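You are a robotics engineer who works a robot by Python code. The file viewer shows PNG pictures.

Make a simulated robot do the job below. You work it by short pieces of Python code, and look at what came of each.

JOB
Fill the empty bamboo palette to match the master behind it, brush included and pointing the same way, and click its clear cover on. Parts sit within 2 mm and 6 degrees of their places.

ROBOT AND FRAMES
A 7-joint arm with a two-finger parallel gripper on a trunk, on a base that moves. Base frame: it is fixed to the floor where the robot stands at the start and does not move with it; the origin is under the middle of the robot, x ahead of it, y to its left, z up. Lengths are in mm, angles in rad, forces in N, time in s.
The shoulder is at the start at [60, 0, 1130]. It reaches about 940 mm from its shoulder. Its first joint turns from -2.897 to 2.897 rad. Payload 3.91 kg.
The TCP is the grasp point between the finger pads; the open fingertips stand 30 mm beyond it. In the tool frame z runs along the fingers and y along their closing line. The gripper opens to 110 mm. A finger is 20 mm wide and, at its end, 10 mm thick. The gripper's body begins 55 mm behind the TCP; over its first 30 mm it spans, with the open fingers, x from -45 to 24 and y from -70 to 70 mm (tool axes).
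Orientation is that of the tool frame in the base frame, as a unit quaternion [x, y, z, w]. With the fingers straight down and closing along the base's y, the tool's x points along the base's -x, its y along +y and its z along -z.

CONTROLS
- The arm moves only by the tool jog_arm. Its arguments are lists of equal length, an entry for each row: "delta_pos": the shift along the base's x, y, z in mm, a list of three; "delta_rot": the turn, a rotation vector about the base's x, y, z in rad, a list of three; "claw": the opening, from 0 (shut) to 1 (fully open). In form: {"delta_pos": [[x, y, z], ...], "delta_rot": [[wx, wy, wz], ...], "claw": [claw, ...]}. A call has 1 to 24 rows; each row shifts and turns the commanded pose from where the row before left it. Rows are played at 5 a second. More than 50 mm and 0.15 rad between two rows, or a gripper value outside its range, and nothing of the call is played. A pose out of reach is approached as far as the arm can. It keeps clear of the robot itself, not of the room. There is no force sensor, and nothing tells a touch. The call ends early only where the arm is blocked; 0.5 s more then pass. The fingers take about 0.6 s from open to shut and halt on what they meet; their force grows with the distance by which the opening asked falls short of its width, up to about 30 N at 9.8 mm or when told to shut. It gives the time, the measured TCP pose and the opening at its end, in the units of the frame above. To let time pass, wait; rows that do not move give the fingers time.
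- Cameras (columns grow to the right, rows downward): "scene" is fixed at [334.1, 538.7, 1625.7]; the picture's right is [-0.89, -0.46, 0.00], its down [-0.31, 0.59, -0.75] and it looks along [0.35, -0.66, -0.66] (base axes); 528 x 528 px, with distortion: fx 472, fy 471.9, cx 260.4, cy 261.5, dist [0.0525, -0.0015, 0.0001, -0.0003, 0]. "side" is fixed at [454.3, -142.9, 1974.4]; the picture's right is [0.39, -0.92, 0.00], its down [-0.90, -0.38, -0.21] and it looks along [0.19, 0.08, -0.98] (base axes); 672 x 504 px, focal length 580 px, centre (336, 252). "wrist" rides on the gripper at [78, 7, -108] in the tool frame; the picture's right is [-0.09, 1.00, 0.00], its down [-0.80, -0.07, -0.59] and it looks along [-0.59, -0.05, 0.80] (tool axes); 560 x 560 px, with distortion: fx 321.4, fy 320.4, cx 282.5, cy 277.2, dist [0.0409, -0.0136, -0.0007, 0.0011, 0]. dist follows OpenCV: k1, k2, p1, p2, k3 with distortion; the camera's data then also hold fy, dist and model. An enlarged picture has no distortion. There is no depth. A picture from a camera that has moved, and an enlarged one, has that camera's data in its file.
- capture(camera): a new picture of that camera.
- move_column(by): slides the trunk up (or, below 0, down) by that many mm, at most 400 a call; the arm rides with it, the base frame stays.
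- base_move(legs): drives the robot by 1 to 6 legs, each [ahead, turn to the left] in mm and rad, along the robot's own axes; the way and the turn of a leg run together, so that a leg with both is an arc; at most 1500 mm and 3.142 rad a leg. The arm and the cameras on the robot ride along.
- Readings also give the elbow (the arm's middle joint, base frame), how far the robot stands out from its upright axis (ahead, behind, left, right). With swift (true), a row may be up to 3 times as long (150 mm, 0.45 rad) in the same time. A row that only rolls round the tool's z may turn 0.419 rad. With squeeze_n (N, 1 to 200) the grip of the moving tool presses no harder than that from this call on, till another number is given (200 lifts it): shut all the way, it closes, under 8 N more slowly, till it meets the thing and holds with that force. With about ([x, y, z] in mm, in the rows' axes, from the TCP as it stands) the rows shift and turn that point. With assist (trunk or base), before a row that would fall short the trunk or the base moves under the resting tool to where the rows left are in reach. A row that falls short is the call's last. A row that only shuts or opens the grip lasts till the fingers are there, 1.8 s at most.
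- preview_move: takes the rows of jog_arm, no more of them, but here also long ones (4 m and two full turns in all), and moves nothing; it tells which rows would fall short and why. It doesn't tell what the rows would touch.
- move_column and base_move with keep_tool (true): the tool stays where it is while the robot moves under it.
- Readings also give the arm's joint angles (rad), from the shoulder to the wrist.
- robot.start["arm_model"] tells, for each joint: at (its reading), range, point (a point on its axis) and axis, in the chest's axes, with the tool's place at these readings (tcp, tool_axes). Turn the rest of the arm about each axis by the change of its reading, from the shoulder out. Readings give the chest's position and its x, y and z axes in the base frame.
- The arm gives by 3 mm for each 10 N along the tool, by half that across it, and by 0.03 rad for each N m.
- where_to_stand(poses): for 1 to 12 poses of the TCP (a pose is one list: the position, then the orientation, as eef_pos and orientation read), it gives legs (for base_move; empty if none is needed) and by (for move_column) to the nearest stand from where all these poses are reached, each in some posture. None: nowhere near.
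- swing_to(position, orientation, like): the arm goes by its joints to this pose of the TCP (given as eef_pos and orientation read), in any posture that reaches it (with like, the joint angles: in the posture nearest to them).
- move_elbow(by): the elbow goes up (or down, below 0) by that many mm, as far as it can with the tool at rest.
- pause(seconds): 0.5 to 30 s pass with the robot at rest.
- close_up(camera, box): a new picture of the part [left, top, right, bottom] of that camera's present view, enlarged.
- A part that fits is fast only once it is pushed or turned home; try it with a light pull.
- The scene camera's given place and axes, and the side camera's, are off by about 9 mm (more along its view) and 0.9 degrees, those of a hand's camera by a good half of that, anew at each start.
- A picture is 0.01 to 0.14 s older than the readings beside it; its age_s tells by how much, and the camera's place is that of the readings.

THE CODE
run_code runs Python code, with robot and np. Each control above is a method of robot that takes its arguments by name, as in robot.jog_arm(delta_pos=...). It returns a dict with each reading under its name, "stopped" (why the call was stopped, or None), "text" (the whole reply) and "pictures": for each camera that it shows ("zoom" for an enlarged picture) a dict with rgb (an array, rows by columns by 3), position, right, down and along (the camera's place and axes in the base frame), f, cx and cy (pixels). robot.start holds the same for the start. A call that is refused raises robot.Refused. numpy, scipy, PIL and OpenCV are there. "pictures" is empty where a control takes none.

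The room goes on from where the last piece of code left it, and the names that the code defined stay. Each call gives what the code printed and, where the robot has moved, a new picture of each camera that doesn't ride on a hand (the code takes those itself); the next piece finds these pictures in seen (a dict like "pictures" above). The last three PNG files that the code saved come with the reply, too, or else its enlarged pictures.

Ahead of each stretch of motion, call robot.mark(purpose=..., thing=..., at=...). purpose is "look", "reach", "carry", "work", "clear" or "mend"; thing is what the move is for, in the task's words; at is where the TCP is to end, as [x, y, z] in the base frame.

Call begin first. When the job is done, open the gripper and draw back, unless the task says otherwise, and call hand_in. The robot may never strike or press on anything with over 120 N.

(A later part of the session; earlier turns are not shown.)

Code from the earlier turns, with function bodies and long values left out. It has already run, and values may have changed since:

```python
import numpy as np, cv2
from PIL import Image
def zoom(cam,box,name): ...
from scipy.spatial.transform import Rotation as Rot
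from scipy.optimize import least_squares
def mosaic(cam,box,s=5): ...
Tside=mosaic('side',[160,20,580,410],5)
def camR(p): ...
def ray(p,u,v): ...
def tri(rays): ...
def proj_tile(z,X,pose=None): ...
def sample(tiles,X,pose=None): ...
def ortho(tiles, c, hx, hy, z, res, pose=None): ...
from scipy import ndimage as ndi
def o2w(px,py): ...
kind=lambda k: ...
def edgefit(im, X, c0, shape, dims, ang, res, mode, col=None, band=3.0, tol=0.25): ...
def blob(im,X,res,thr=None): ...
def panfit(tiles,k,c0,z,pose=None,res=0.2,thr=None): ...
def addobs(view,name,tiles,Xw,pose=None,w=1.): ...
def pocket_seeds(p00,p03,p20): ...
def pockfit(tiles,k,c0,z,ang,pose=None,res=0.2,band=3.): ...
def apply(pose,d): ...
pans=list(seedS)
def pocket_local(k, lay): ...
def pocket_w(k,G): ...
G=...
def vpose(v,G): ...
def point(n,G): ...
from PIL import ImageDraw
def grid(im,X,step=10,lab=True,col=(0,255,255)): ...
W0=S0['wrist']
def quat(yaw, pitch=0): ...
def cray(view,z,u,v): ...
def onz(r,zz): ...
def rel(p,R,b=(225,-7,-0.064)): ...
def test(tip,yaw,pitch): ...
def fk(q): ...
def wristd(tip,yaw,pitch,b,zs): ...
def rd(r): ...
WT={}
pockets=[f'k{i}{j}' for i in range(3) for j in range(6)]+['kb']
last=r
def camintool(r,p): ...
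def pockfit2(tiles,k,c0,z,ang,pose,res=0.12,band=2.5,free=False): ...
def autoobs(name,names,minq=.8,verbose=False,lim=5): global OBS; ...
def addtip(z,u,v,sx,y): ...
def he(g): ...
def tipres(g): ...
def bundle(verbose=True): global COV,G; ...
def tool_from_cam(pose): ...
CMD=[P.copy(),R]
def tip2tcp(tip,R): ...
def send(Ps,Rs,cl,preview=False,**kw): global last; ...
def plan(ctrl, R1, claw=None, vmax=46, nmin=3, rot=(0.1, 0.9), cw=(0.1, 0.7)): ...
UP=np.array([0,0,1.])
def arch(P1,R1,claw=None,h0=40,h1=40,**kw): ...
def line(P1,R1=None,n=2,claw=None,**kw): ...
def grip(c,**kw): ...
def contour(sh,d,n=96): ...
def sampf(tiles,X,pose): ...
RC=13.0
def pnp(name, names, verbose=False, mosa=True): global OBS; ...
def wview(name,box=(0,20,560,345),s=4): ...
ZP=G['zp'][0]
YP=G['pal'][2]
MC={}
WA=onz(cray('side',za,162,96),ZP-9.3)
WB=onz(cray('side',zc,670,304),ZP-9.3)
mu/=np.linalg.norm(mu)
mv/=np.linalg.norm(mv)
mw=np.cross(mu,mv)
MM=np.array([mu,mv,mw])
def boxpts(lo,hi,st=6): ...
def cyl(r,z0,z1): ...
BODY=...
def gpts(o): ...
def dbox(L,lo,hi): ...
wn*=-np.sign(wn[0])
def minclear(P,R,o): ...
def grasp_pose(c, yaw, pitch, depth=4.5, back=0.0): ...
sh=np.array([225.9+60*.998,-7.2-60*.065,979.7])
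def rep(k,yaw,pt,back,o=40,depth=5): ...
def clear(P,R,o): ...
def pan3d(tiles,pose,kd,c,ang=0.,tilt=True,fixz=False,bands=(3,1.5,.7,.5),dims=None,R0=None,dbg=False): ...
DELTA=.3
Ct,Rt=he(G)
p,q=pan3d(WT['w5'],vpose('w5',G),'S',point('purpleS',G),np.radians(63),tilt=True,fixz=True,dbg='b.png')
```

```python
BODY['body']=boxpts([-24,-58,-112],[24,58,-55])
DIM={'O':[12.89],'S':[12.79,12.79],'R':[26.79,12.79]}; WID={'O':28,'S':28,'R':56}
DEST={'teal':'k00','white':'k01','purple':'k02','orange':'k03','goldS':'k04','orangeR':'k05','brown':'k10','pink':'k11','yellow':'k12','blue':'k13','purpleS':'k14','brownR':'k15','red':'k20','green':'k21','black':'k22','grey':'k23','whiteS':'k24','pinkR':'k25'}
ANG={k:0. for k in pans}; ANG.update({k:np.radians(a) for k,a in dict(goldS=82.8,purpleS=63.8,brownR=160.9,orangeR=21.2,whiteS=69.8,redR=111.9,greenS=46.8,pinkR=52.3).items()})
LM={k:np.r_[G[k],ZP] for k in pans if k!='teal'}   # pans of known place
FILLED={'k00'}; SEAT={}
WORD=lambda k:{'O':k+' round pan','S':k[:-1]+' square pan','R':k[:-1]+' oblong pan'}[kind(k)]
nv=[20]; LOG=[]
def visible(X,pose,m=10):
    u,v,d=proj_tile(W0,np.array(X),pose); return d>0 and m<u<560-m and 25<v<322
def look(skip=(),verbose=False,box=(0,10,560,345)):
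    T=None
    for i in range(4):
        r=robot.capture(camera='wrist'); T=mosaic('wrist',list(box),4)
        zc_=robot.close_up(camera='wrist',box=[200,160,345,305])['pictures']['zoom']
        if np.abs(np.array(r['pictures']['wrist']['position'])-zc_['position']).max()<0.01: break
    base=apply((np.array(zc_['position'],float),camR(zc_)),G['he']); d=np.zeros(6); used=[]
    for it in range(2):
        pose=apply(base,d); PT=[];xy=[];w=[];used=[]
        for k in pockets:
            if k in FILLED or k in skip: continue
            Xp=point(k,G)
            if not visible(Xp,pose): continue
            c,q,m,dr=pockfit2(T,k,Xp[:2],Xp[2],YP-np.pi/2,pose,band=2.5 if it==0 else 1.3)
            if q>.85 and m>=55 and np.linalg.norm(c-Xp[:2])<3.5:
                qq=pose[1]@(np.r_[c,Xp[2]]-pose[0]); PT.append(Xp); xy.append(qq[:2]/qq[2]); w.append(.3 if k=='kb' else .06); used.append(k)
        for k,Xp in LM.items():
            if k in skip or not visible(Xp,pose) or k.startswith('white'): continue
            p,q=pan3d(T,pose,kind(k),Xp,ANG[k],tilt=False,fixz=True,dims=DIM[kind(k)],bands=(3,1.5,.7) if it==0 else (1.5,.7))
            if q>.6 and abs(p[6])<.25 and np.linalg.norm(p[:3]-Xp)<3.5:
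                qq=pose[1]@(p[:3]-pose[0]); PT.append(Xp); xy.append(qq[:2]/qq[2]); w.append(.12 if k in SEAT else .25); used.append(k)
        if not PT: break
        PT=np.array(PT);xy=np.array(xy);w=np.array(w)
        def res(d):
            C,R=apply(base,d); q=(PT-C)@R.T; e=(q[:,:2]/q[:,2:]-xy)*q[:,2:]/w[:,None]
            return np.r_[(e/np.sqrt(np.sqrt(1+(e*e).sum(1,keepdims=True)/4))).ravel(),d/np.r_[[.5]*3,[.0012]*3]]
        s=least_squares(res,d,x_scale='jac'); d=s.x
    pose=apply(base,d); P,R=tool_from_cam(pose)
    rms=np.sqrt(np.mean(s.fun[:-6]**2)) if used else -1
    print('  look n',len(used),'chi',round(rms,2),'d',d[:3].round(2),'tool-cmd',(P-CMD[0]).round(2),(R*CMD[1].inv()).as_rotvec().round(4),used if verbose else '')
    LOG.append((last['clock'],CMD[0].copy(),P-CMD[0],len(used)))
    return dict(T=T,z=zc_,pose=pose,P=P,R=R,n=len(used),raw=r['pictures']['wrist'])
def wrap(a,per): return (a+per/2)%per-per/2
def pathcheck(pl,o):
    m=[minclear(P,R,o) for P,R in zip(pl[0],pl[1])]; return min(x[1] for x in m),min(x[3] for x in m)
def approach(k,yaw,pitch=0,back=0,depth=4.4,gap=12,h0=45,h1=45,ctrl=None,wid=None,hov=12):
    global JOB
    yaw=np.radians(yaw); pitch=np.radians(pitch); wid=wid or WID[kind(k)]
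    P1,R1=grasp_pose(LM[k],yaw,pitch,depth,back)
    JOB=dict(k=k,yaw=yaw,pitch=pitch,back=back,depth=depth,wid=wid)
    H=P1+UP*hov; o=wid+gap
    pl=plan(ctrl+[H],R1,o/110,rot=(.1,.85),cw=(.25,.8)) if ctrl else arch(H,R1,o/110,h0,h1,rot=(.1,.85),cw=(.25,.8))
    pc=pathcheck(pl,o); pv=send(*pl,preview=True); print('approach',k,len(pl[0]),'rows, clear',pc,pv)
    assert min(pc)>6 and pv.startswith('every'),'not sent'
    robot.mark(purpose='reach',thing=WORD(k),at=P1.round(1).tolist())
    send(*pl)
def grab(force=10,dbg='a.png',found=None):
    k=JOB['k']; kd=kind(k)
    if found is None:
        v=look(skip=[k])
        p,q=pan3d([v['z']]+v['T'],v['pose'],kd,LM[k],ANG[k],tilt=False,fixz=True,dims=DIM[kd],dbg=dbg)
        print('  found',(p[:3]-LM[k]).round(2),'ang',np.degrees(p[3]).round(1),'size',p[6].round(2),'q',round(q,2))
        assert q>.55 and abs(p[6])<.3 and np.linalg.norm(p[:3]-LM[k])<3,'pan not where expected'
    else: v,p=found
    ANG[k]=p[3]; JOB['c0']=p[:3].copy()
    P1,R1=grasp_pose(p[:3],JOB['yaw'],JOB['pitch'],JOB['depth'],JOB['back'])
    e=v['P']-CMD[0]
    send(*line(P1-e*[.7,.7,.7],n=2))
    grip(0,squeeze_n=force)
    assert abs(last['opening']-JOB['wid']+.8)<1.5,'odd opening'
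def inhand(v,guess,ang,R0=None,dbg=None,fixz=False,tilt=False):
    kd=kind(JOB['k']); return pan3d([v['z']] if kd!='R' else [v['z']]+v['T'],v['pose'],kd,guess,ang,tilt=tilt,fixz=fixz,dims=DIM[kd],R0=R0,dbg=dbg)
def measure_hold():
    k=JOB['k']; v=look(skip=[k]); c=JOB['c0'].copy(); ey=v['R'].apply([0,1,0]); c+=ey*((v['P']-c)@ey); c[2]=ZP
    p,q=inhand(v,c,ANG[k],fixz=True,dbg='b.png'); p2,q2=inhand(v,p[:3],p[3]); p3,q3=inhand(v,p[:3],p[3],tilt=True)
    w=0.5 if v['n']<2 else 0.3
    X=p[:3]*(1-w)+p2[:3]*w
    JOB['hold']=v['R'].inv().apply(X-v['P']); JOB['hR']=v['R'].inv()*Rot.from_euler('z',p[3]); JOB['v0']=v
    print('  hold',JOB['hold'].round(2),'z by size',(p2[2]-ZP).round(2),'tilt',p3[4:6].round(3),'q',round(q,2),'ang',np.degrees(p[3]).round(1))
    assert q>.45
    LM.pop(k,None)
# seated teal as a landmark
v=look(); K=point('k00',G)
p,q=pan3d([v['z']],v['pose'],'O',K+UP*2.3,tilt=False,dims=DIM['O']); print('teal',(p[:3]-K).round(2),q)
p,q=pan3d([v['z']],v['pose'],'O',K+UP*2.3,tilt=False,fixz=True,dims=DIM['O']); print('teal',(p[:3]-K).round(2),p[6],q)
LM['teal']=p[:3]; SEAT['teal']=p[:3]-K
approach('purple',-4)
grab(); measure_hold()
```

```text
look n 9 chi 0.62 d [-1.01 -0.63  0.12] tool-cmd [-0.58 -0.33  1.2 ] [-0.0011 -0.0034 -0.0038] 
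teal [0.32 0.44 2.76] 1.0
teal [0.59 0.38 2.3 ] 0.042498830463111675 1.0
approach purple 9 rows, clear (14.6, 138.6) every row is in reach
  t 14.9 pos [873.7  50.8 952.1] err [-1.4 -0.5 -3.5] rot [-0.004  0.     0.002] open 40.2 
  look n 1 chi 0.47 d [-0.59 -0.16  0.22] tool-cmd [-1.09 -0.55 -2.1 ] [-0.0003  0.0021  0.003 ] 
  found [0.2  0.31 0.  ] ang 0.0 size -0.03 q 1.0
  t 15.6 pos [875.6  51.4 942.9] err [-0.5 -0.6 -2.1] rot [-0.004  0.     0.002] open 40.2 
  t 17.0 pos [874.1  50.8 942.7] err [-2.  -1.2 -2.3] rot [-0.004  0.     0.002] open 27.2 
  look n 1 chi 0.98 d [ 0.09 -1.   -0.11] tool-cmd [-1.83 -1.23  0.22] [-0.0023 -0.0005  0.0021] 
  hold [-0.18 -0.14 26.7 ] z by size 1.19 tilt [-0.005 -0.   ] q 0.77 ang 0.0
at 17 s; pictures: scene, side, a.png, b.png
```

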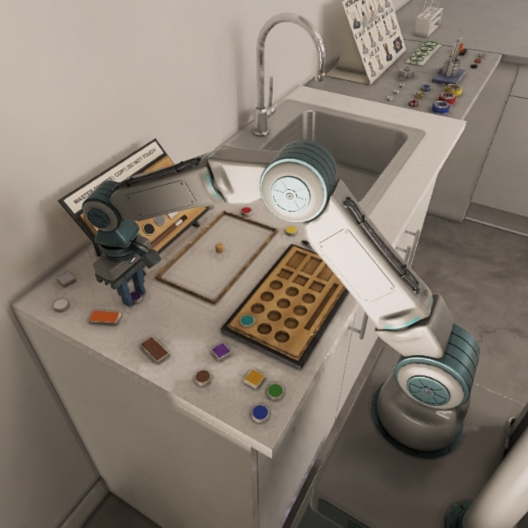

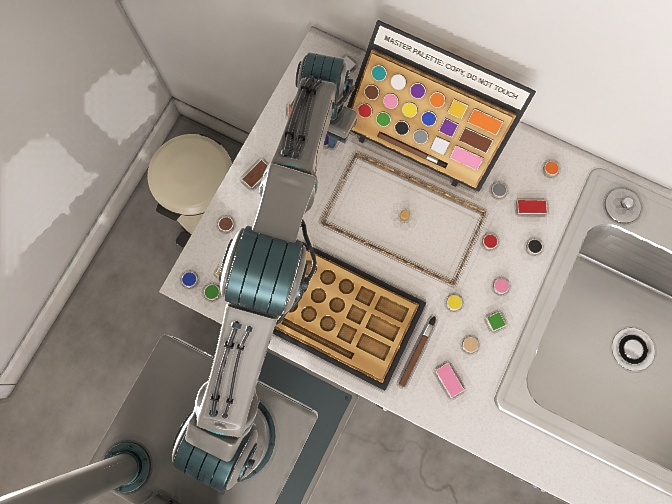

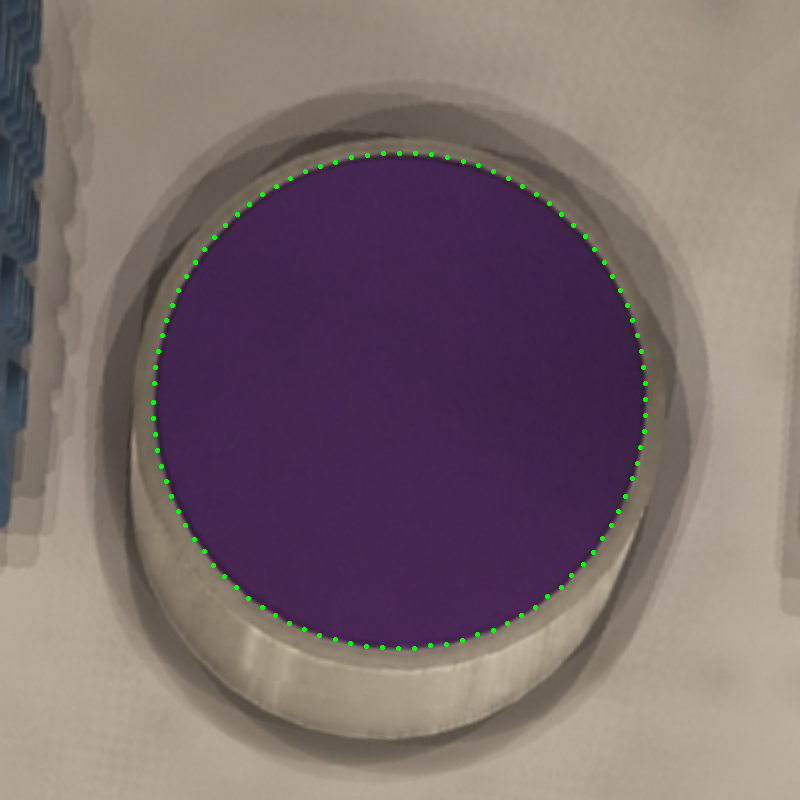

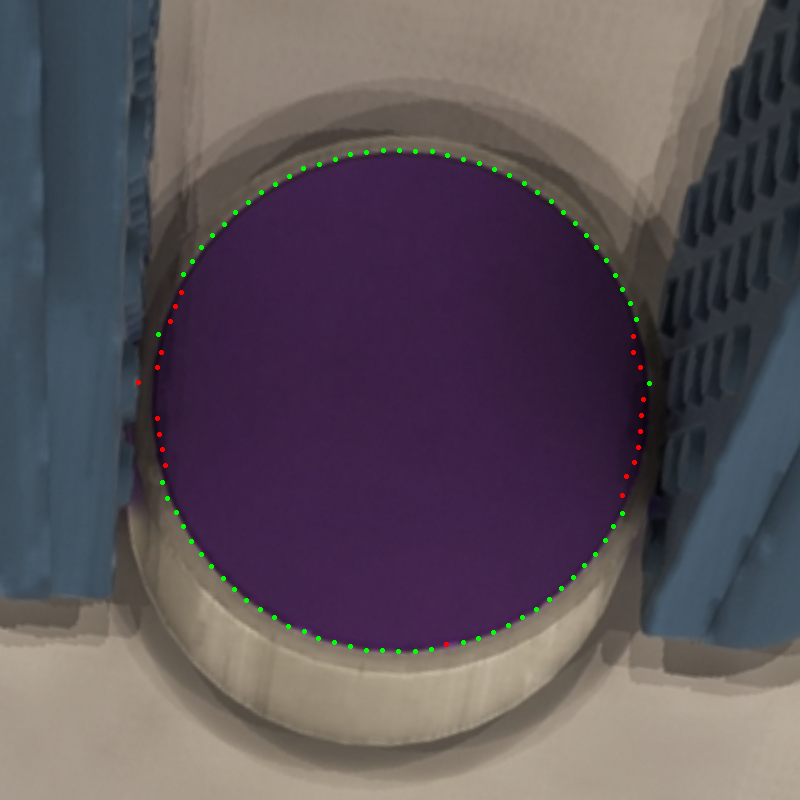

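```python
PH=9.5; SZ0=2.6
LM['teal']=point('k00',G)+[0.41,0.42,SZ0]
def sethold(v,guess,ang,zread=None):
    p2,q2=inhand(v,guess,ang); return p2,q2
def measure_hold():
    k=JOB['k']; v=look(skip=[k]); c=JOB['c0'].copy(); ey=v['R'].apply([0,1,0]); c+=ey*((v['P']-c)@ey); c[2]=ZP
    p,q=inhand(v,c,ANG[k],fixz=True,dbg='b.png'); p2,q2=inhand(v,p[:3],p[3]); p3,q3=inhand(v,p[:3],p[3],tilt=True)
    zr=ZP+(0.5*(v['P'][2]-last['eef_pos'][2]) if v['n']<3 else 0)   # face height in this view's frame, by the readings
    w=0.65 if v['n']<3 else 0.4; z=w*p2[2]+(1-w)*zr; C=v['pose'][0]; X=C+(p2[:3]-C)*(z-C[2])/(p2[2]-C[2])
    JOB['hold']=v['R'].inv().apply(X-v['P']); JOB['hR']=v['R'].inv()*Rot.from_euler('z',p[3]); JOB['v0']=v; JOB['size0']=v['R'].inv().apply(p2[:3]-v['P'])
    print('  hold',JOB['hold'].round(2),'z by size',(p2[2]-ZP).round(2),'by readings',round(zr-ZP,2),'tilt',p3[4:6].round(3),'q',round(q,2),'ang',np.degrees(p[3]).round(1))
    assert q>.45
    LM.pop(k,None)
def panpose(v): return v['P']+v['R'].apply(JOB['hold']), v['R']*JOB['hR']
def yawof(R): x=R.apply([1,0,0]); return np.arctan2(x[1],x[0])
def toolyaw(R): y=R.apply([0,1,0]); return np.arctan2(y[1],y[0])-np.pi/2
def carry(yaw=None,gap=2.8,h0=50,h1=45,ctrl=None):
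    k=JOB['k']; K=point(DEST[k],G); kd=kind(k); Rnow=CMD[1]*JOB['hR']; a=yawof(Rnow)
    if yaw is None: yaw=np.degrees(toolyaw(CMD[1]))
    a+=wrap(np.radians(yaw)-toolyaw(CMD[1]),2*np.pi)
    if kd!='O': a+=wrap(YP-np.pi/2-a,np.pi/2 if kd=='S' else np.pi)
    JOB['a']=a; R1=Rot.from_euler('z',a)*JOB['hR'].inv(); P1=K+UP*(PH+gap)-R1.apply(JOB['hold'])
    pl=plan(ctrl+[P1+UP*h1,P1],R1,rot=(.15,.85)) if ctrl else arch(P1,R1,None,h0,h1,rot=(.15,.85))
    pc=pathcheck(pl,JOB['wid']); pv=send(*pl,preview=True); print('carry',k,len(pl[0]),'rows, yaw',np.degrees(toolyaw(R1)).round(1),'clear',pc,pv)
    assert min(pc)>6 and pv.startswith('every'),'not sent'
    robot.mark(purpose='carry',thing=WORD(k),at=(P1-UP*(gap+2.3)).round(1).tolist())
    send(*pl)
def state(save=None):
    k=JOB['k']; K=point(DEST[k],G); v=look(skip=[k,DEST[k]]); X,Rp=panpose(v); a=yawof(Rp)
    p,q=inhand(v,X,a,tilt=True); p2,q2=inhand(v,X,a,R0=Rp*Rot.from_euler('z',-a))
    slip=v['R'].inv().apply(p2[:3]-v['P'])-JOB['size0']
    da=wrap(p2[3]-JOB['a'],np.pi/2) if kind(k)!='O' else 0.
    bot=X-Rp.apply([0,0,PH])
    print('  bottom-pocket',(bot-K).round(2),'dyaw',round(da,4),'slip',slip.round(2),'tilt seen',p[4:6].round(3),'q',round(q2,2))
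    if save: Image.fromarray(v['z']['rgb']).save(save)
    v.update(X=X,Rp=Rp,d=bot-K,da=da,slip=slip,tilt=p[4:6],q=q2); return v
def insert(v,deep=2.3,gain=.85):
    k=JOB['k']; n=v['Rp'].apply(UP); rv=np.cross(n,UP)-UP*v['da']
    R1=Rot.from_rotvec(rv*gain)*CMD[1]; lever=JOB['hold']+JOB['hR'].apply([0,0,-PH])
    P1=CMD[0]+CMD[1].apply(lever)-R1.apply(lever)-gain*np.r_[v['d'][:2],0]; g=v['d'][2]
    send([P1-UP*max(0,g-1.5),P1-UP*(g-0.2),P1-UP*(g+deep)],[R1]*3,[0]*3)
def release(op=7):
    k=JOB['k']; K=point(DEST[k],G)
    robot.mark(purpose='clear',thing=WORD(k),at=CMD[0].round(1).tolist())
    grip((JOB['wid']+op)/110); return seatcheck()
def seatcheck():
    k=JOB['k']; K=point(DEST[k],G)
    v=look(skip=[k,DEST[k]]); a=JOB['a']
    p,q=inhand(v,K+UP*SZ0,a,tilt=True); p1,q1=inhand(v,K+UP*SZ0,a); p2,q2=inhand(v,K+UP*SZ0,a,fixz=True)
    print('  seat',k,(p1[:3]-K).round(2),'tilt',p[4:6].round(3),'at 2.6:',(p2[:3]-K).round(2),'dyaw',np.degrees(wrap(p2[3]-a,np.pi/2)).round(1),'q',round(q1,2))
    Image.fromarray(v['z']['rgb']).save('c.png')
    ok=q1>.5 and abs(p1[2]-K[2]-SZ0)<1.0 and np.abs(p[4:6]).max()<.035 and np.linalg.norm((p2[:3]-K)[:2])<1.1
    if ok: FILLED.add(DEST[k]); LM[k]=p2[:3]; SEAT[k]=p2[:3]-K; ANG[k]=p2[3]
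    print('  SEATED' if ok else '  NOT SEATED'); return ok
measure_hold()
carry(-4)
v=state('a.png')
assert np.linalg.norm(v['slip'])<.8 and v['n']>=4
insert(v)
v=state('b.png')
```

```text
look n 1 chi 0.98 d [ 0.09 -1.   -0.11] tool-cmd [-1.83 -1.23  0.22] [-0.0023 -0.0005  0.0021] 
  hold [ 0.17 -0.08 26.09] z by size 1.16 by readings 1.28 tilt [-0.004 -0.002] q 0.77 ang 0.0
carry purple 9 rows, yaw -4.0 clear (17.2, 141.2) every row is in reach
  t 19.3 pos [620.1 -65.9 962.5] err [-4.9 -1.  -2.2] rot [-0.002  0.001  0.002] open 27.2 
  look n 12 chi 0.4 d [-1.16  0.45  0.85] tool-cmd [-3.01 -0.94 -0.4 ] [ 0.0016 -0.0015  0.0011] 
  bottom-pocket [-2.96 -0.88  2.4 ] dyaw 0.0 slip [ 0.02 -0.01  0.01] tilt seen [-0.002 -0.004] q 0.89
  t 20.2 pos [625.4 -64.8 957.3] err [-2.2 -0.7 -2.7] rot [-0.    -0.001  0.002] open 27.2 
  look n 11 chi 0.27 d [-0.66 -0.42 -1.12] tool-cmd [-1.97 -0.96 -0.87] [0.0014 0.0002 0.0019] 
  bottom-pocket [ 0.54 -0.16 -2.76] dyaw 0.0 slip [ 0.12  0.01 -0.16] tilt seen [-0.003 -0.004] q 0.9
at 20 s; pictures: scene, side, a.png, b.png
```

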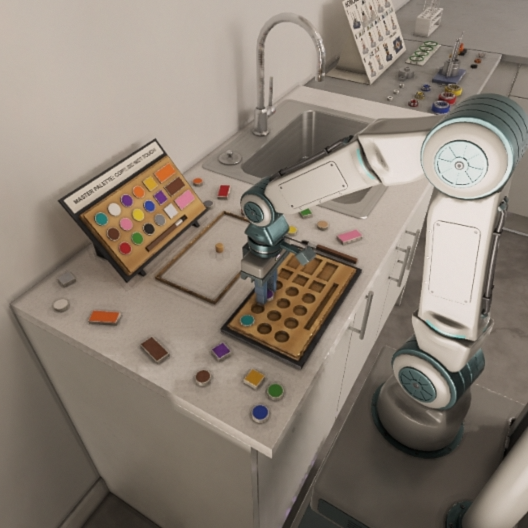

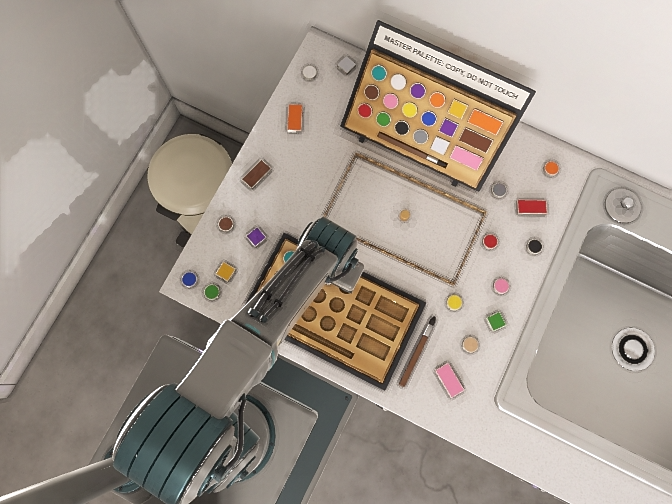

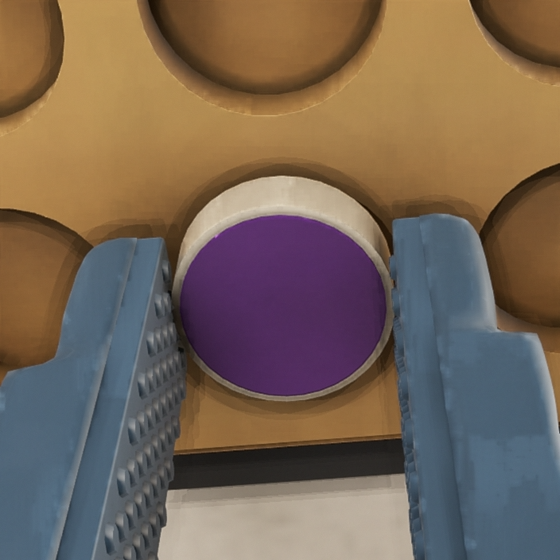

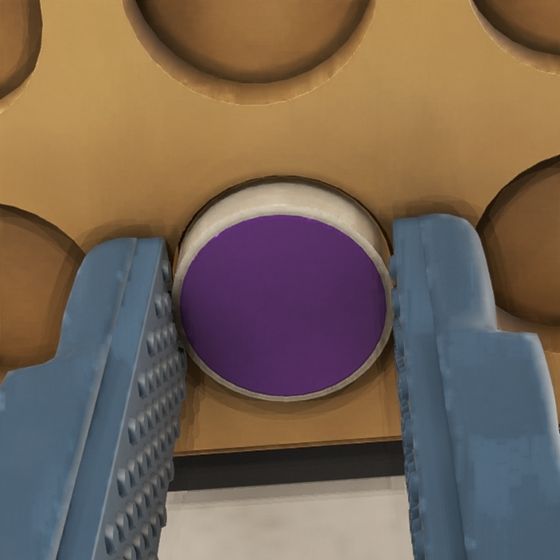

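```python
assert release()
approach('white',8,pitch=8,back=6,depth=5.2,h0=60,h1=50)
v=look(skip=['white'],verbose=True)
p,q=pan3d([v['z']],v['pose'],'O',LM['white'],0,tilt=False,fixz=True,dims=DIM['O'],dbg='a.png'); print(p-np.r_[LM['white'],0,0,0,0],q)
Image.fromarray(v['raw']['rgb']).save('b.png')
```

```text
t 20.7 pos [625.5 -64.7 957.3] err [-2.1 -0.6 -2.7] rot [-0.    -0.001  0.002] open 35.5 
  look n 11 chi 0.34 d [-0.69 -0.42 -1.17] tool-cmd [-1.87 -0.88 -0.91] [ 0.0014 -0.0001  0.002 ] 
  seat purple [ 0.49 -0.16  2.87] tilt [-0.003 -0.003] at 2.6: [ 0.63 -0.19  2.6 ] dyaw -0.0 q 1.0
  SEATED
approach white 12 rows, clear (27.9, 45.2) every row is in reach
  t 24.0 pos [995.3 132.9 953.8] err [ 0.4 -1.4 -2. ] rot [ 0.002  0.005 -0.001] open 38.8 
  look n 0 chi -1 d [0. 0. 0.] tool-cmd [ 0.52 -0.87 -1.36] [ 0.0009  0.0035 -0.0015] []
[ 1.04561825  1.85917565  0.00000795 -0.          0.00002215 -0.00001354 -0.11099866] 0.875
at 24 s; pictures: scene, side, c.png, a.png, b.png
```

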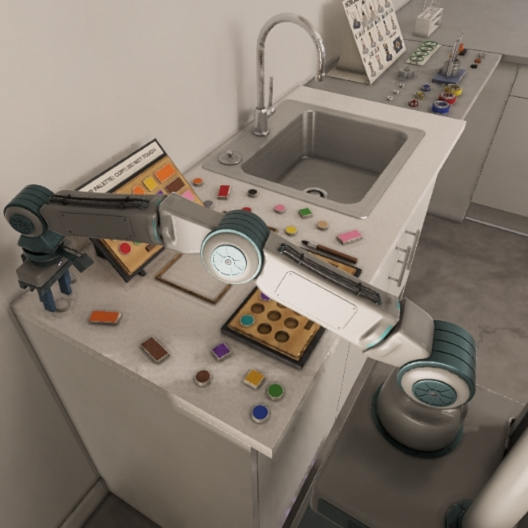

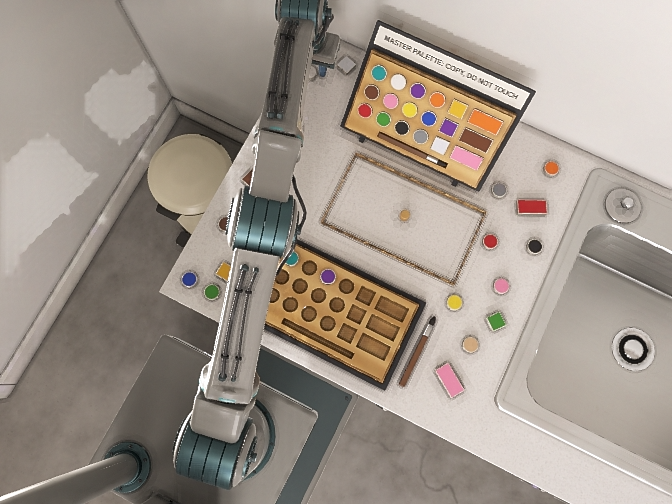

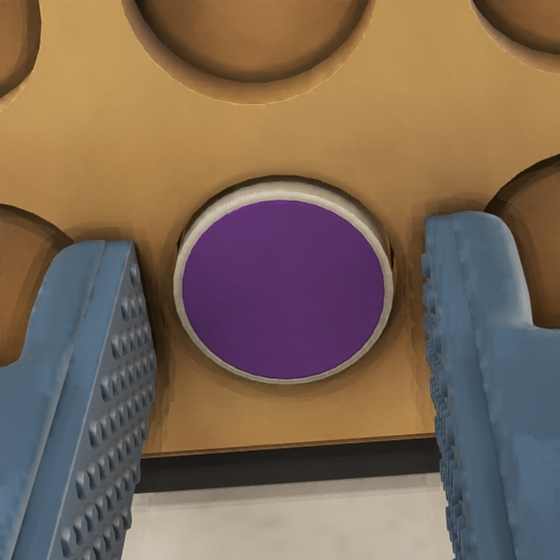

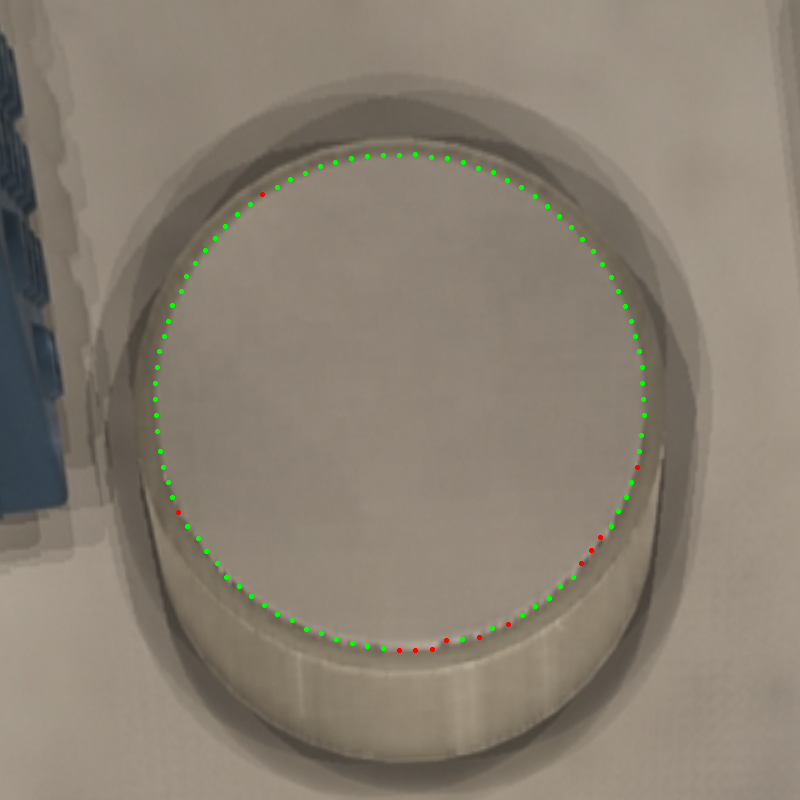

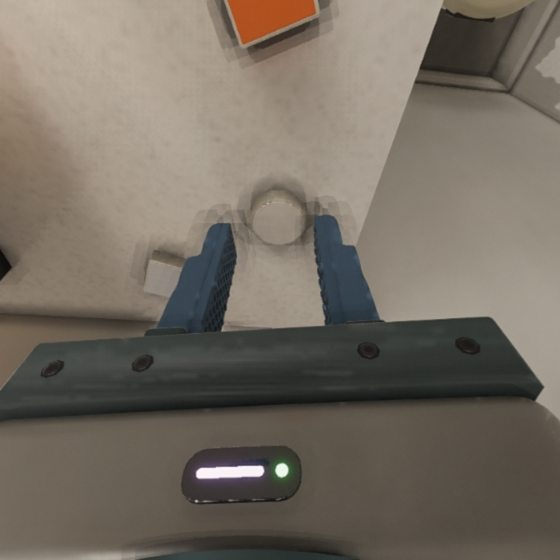

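```python
SZ0=2.8
PD={'white':[12.79],'whiteS':[12.72,12.72]}
def inhand(v,guess,ang,R0=None,dbg=None,fixz=False,tilt=False):
    k=JOB['k'];kd=kind(k); return pan3d([v['z']] if kd!='R' else [v['z']]+v['T'],v['pose'],kd,guess,ang,tilt=tilt,fixz=fixz,dims=PD.get(k,DIM[kd]),R0=R0,dbg=dbg,bands=(3,1.5,.7,.5) if not k.startswith('white') else (1.5,.8,.6,.5))
def measure_hold():
    k=JOB['k']; v=look(skip=[k]); c=JOB['c0'].copy(); ey=v['R'].apply([0,1,0]); c+=ey*((v['P']-c)@ey); c[2]=ZP
    p,q=inhand(v,c,ANG[k],fixz=True,dbg='b.png'); p2,q2=inhand(v,p[:3],p[3]); p3,q3=inhand(v,p[:3],p[3],tilt=True)
    zr=ZP+(0.4*(v['P'][2]-last['eef_pos'][2]-1.0) if v['n']<3 else 0)
    w=0.7 if v['n']<3 else 0.5; z=w*p2[2]+(1-w)*zr; C=v['pose'][0]; X=C+(p2[:3]-C)*(z-C[2])/(p2[2]-C[2])
    JOB['hold']=v['R'].inv().apply(X-v['P']); JOB['hR']=v['R'].inv()*Rot.from_euler('z',p[3]); JOB['v0']=v; JOB['size0']=v['R'].inv().apply(p2[:3]-v['P'])
    print('  hold',JOB['hold'].round(2),'z by size',(p2[2]-ZP).round(2),'by readings',round(zr-ZP,2),'tilt',p3[4:6].round(3),'q',round(q,2),'ang',np.degrees(p[3]).round(1))
    assert q>.45
    LM.pop(k,None)
_carry=carry
def carry(yaw=None,gap=2.8,h0=50,h1=45,ctrl=None):
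    k=JOB['k']; K=point(DEST[k],G); kd=kind(k); Rnow=CMD[1]*JOB['hR']; a=yawof(Rnow)
    if yaw is None: yaw=np.degrees(toolyaw(CMD[1]))
    a+=wrap(np.radians(yaw)-toolyaw(CMD[1]),2*np.pi)
    if kd!='O': a+=wrap(YP-np.pi/2-a,np.pi/2 if kd=='S' else np.pi)
    JOB['a']=a; R1=Rot.from_euler('z',a)*JOB['hR'].inv(); P1=K+UP*(PH+gap)-R1.apply(JOB['hold'])+BIAS
    H=P1+UP*5
    pl=plan(ctrl+[H+UP*h1,H],R1,rot=(.15,.9)) if ctrl else arch(H,R1,None,h0,h1,rot=(.15,.9))
    pl=(pl[0]+[P1+UP*1.5,P1],pl[1]+[R1]*2,pl[2]+[pl[2][-1]]*2)
    pc=pathcheck(pl,JOB['wid']); pv=send(*pl,preview=True); print('carry',k,len(pl[0]),'rows, yaw',np.degrees(toolyaw(R1)).round(1),'clear',pc,pv)
    assert min(pc)>6 and pv.startswith('every'),'not sent'
    robot.mark(purpose='carry',thing=WORD(k),at=(P1-UP*(gap+2.3)).round(1).tolist())
    send(*pl)
BIAS=np.array([1.0,0.7,0.])
grab(found=(v,p)); measure_hold()
carry(8)
v=state('a.png')
```

```text
t 24.9 pos [993.7 135.1 941.3] err [-1.9 -1.7 -3.5] rot [ 0.002  0.005 -0.001] open 38.8 
  t 26.2 pos [993.4 135.  941.5] err [-2.2 -1.8 -3.3] rot [-0.     0.005 -0.001] open 27.2 
  look n 0 chi -1 d [0. 0. 0.] tool-cmd [-0.45 -1.15 -0.89] [0.0011 0.0043 0.0003] 
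  hold [ 3.68 -0.13 25.46] z by size 0.05 by readings 0.56 tilt [0.004 0.005] q 0.85 ang -0.0
carry white 14 rows, yaw 8.0 clear (38.1, 49.0) every row is in reach
  t 29.4 pos [628.4 -28.  965. ] err [-0.1 -1.7  0.7] rot [-0.001  0.001 -0.001] open 27.2 
  look n 10 chi 0.52 d [-1.55 -0.31 -0.74] tool-cmd [-0.45 -2.17  0.05] [ 0.0006  0.0005 -0.0009] 
  bottom-pocket [ 0.54 -1.45  2.85] dyaw 0.0 slip [ 0.52  0.16 -0.87] tilt seen [ 0.023 -0.043] q 0.64
at 29 s; pictures: scene, side, b.png, a.png
```

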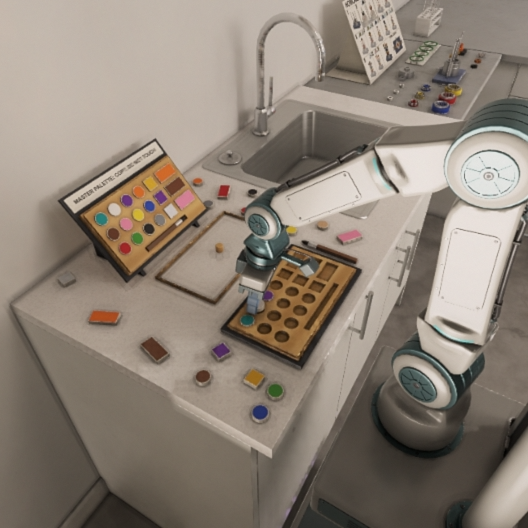

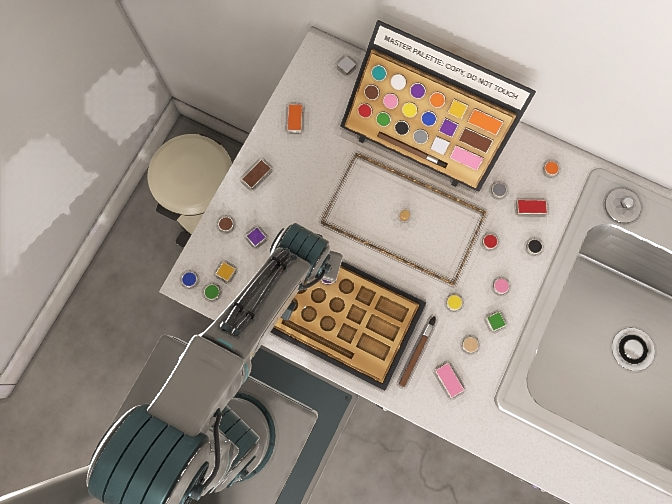

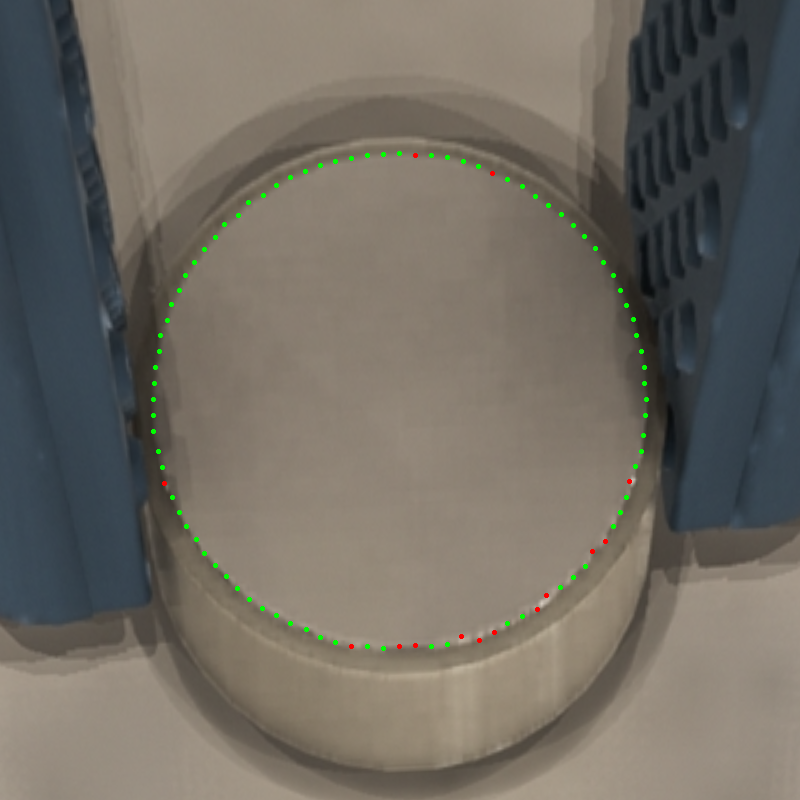

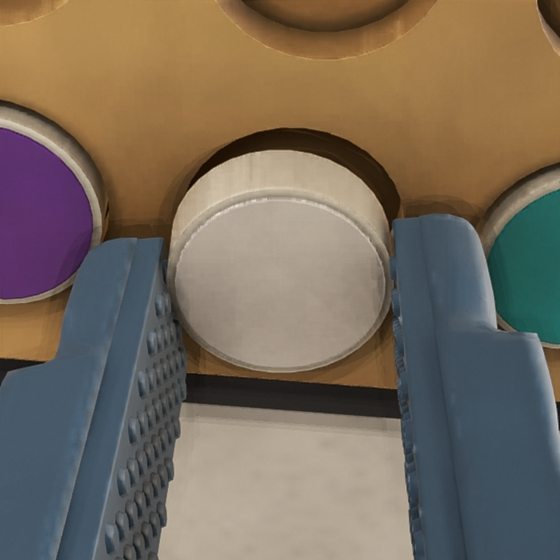

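```python
def cmp(v,name='a.png'):
    a=JOB['v0']['z']['rgb']; b=v['z']['rgb']
    ea=cv2.Canny(cv2.GaussianBlur(a,(0,0),1.2),8,20)>0
    o=b.copy(); o[ea]=(255,0,0); Image.fromarray(np.hstack([a,o])).save(name)
cmp(v)
```

```text
at 29 s; pictures: a.png
```

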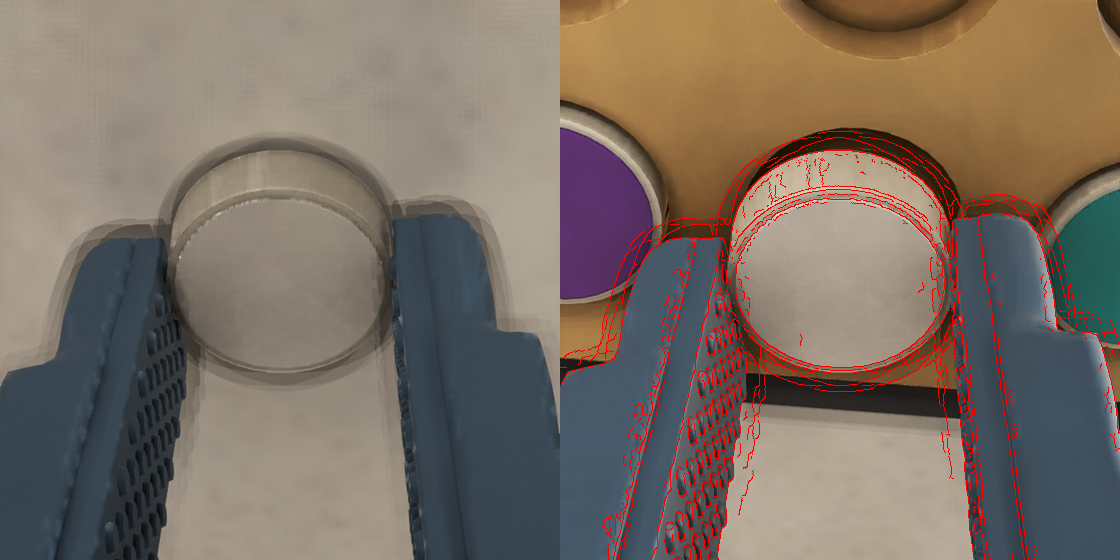

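```python
insert(v,deep=1.7,gain=.9)
v=state(); cmp(v)
```

```text
t 30.1 pos [625.9 -26.9 960.1] err [-2.1 -1.9  0.3] rot [-0.002 -0.001 -0.003] open 27.2 
  look n 10 chi 0.55 d [-1.12  0.18 -0.68] tool-cmd [-1.16 -2.41  2.31] [-0.0005 -0.0014 -0.0008] 
  bottom-pocket [-0.6  -0.42  0.56] dyaw 0.0 slip [ 0.44  0.15 -0.62] tilt seen [ 0.006 -0.048] q 0.85
at 30 s; pictures: scene, side, a.png
```

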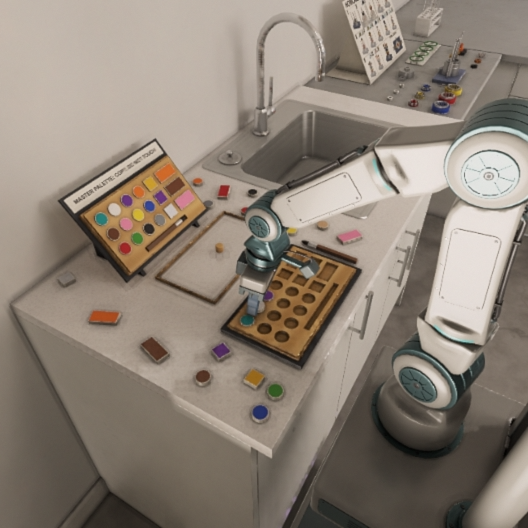

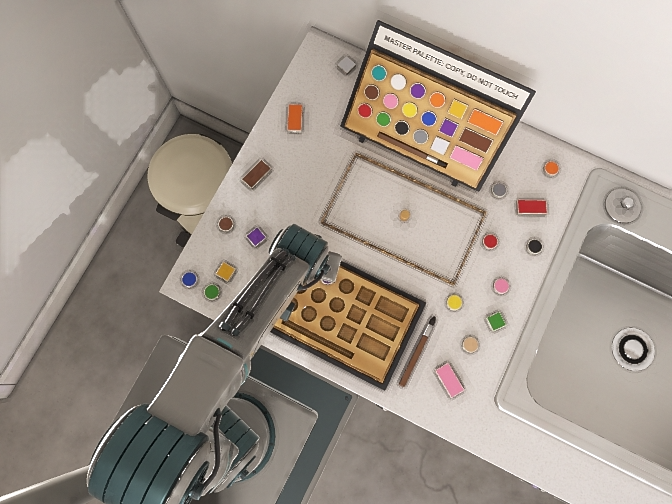

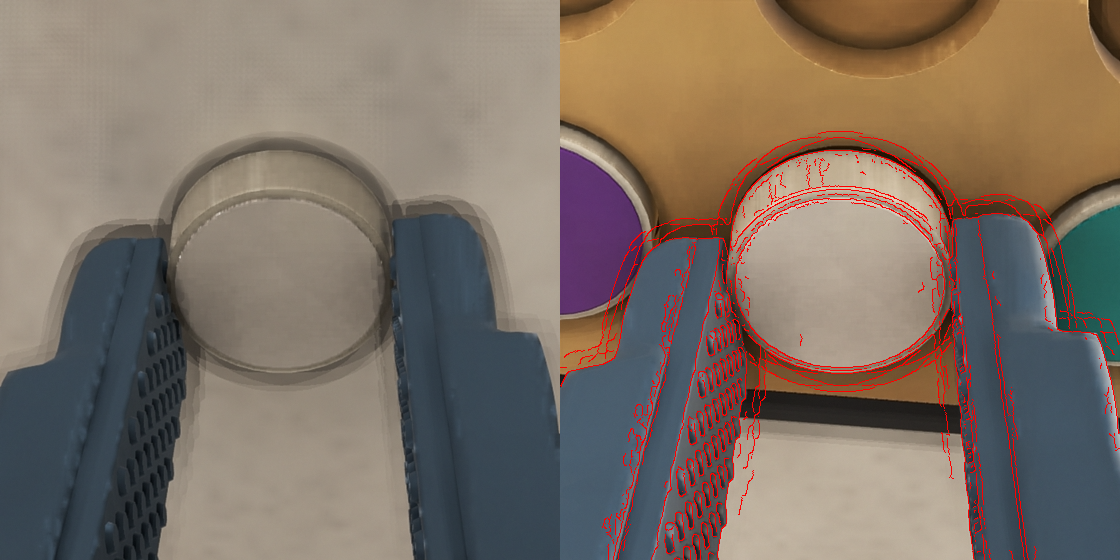

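```python
send(*line(CMD[0]+[0.6,0.45,0],n=1))
v=state(); cmp(v)
```

```text
t 30.6 pos [625.9 -26.4 959.9] err [-2.7 -1.8  0.1] rot [-0.002 -0.001 -0.001] open 26.7 
  look n 9 chi 0.72 d [-1.34  0.51 -1.8 ] tool-cmd [-1.87 -2.63  1.08] [ 0.0009  0.0004 -0.0003] 
  bottom-pocket [-0.77 -0.14 -0.67] dyaw 0.0 slip [ 1.86  0.35 -4.07] tilt seen [ 0.015 -0.035] q 0.44
at 31 s; pictures: scene, side, a.png
```

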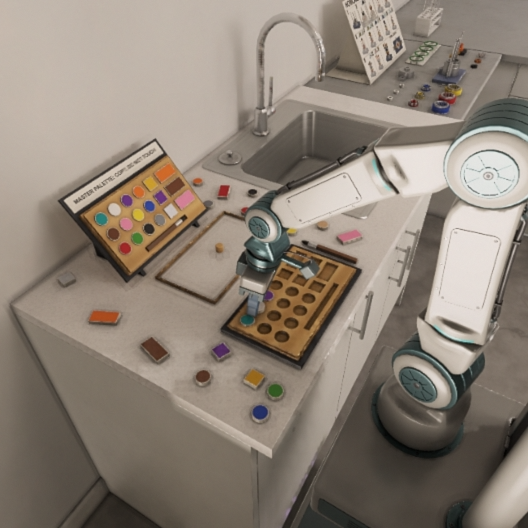

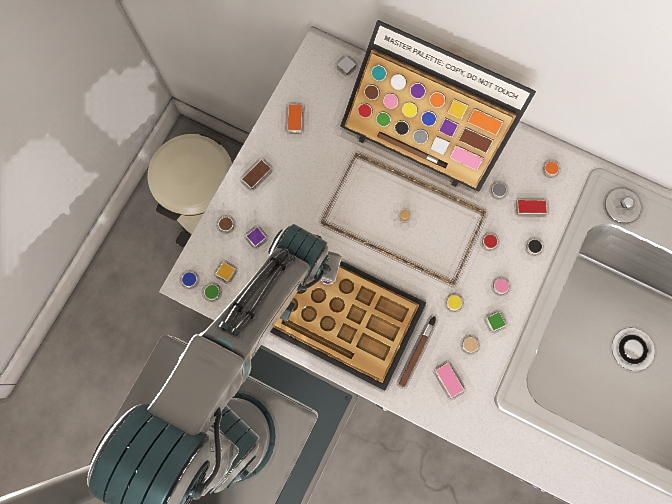

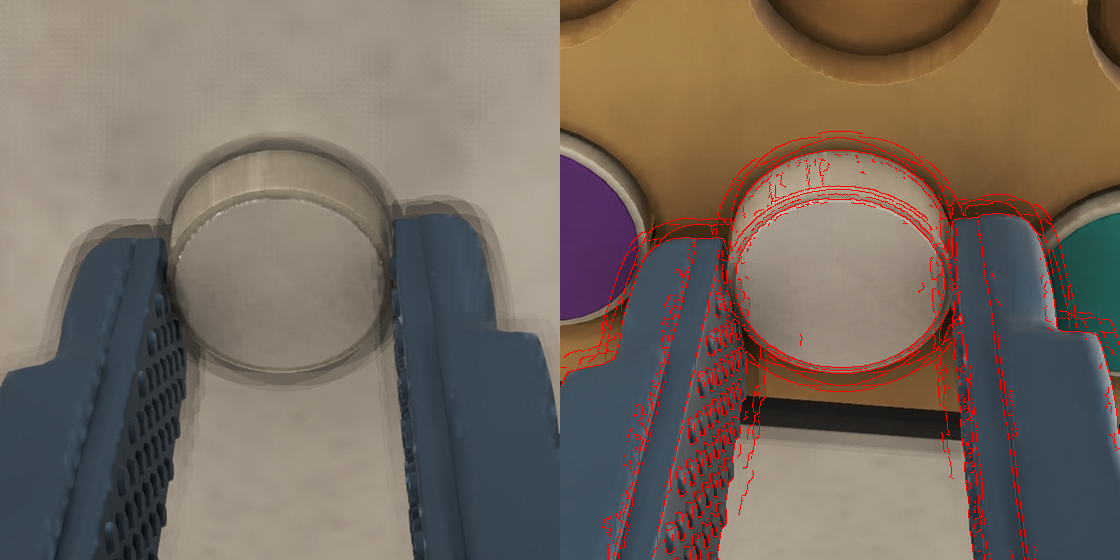

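```python
zz=zoom('wrist',[232,185,316,269],'a')
K=point('k01',G)
im,X=ortho([zz],K[:2],20,20,K[2],0.05,v['pose'])
I=grid(im,X,5); d=ImageDraw.Draw(I); c=400; r=14.5/.05; d.ellipse([c-r,c-r,c+r,c+r],outline=(255,0,0)); I.save('b.png')
zoom('scene',[225,280,285,340],'c')
```

```text
at 31 s; pictures: a.png, b.png, c.png
```

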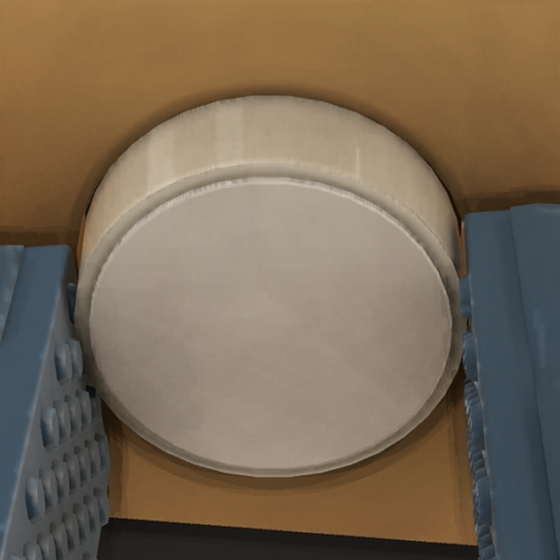

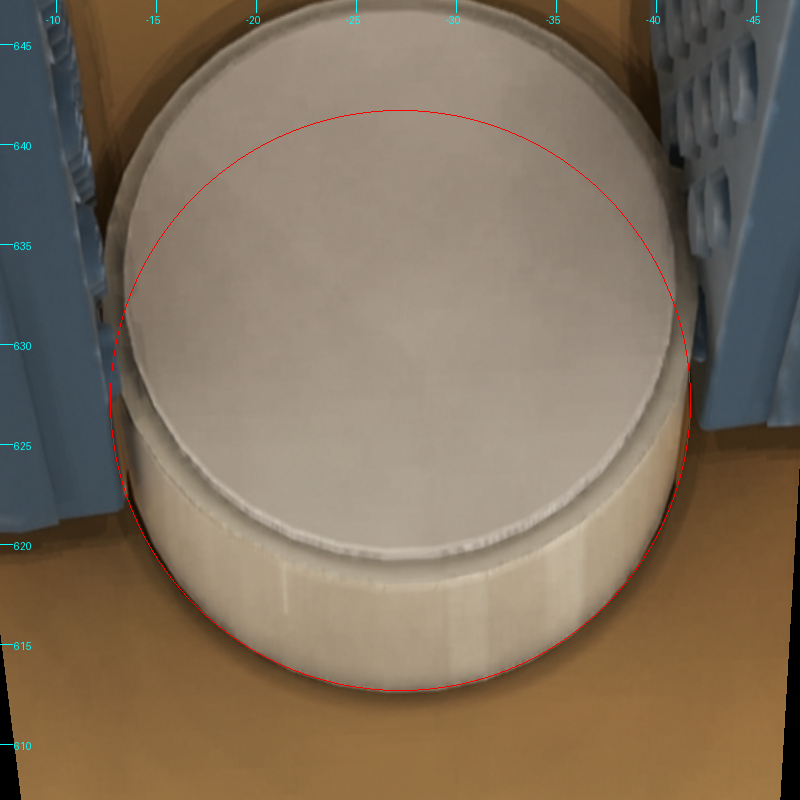

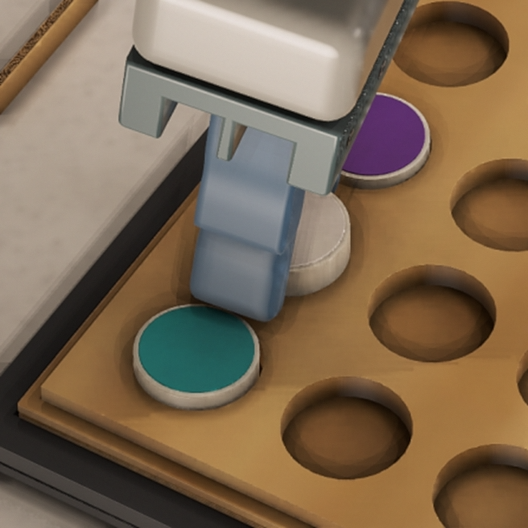

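```python
send([CMD[0]+[0.8,0.1,0],CMD[0]+[0.8,0.1,-0.7]],[CMD[1]]*2,[0,0])
v=state(); cmp(v); zz=zoom('wrist',[232,185,316,269],'b')
```

```text
t 31.4 pos [628.6 -26.4 960.4] err [-0.8 -1.9  1.3] rot [ 0.004  0.002 -0.003] open 27.2 
  look n 9 chi 0.78 d [-2.26 -0.51 -0.86] tool-cmd [-2.57 -2.52  1.62] [ 0.0029  0.0022 -0.0001] 
  bottom-pocket [-0.72  0.14 -0.82] dyaw 0.0 slip [ 1.68  0.41 -3.81] tilt seen [ 0.022 -0.032] q 0.4
at 31 s; pictures: scene, side, a.png, b.png
```

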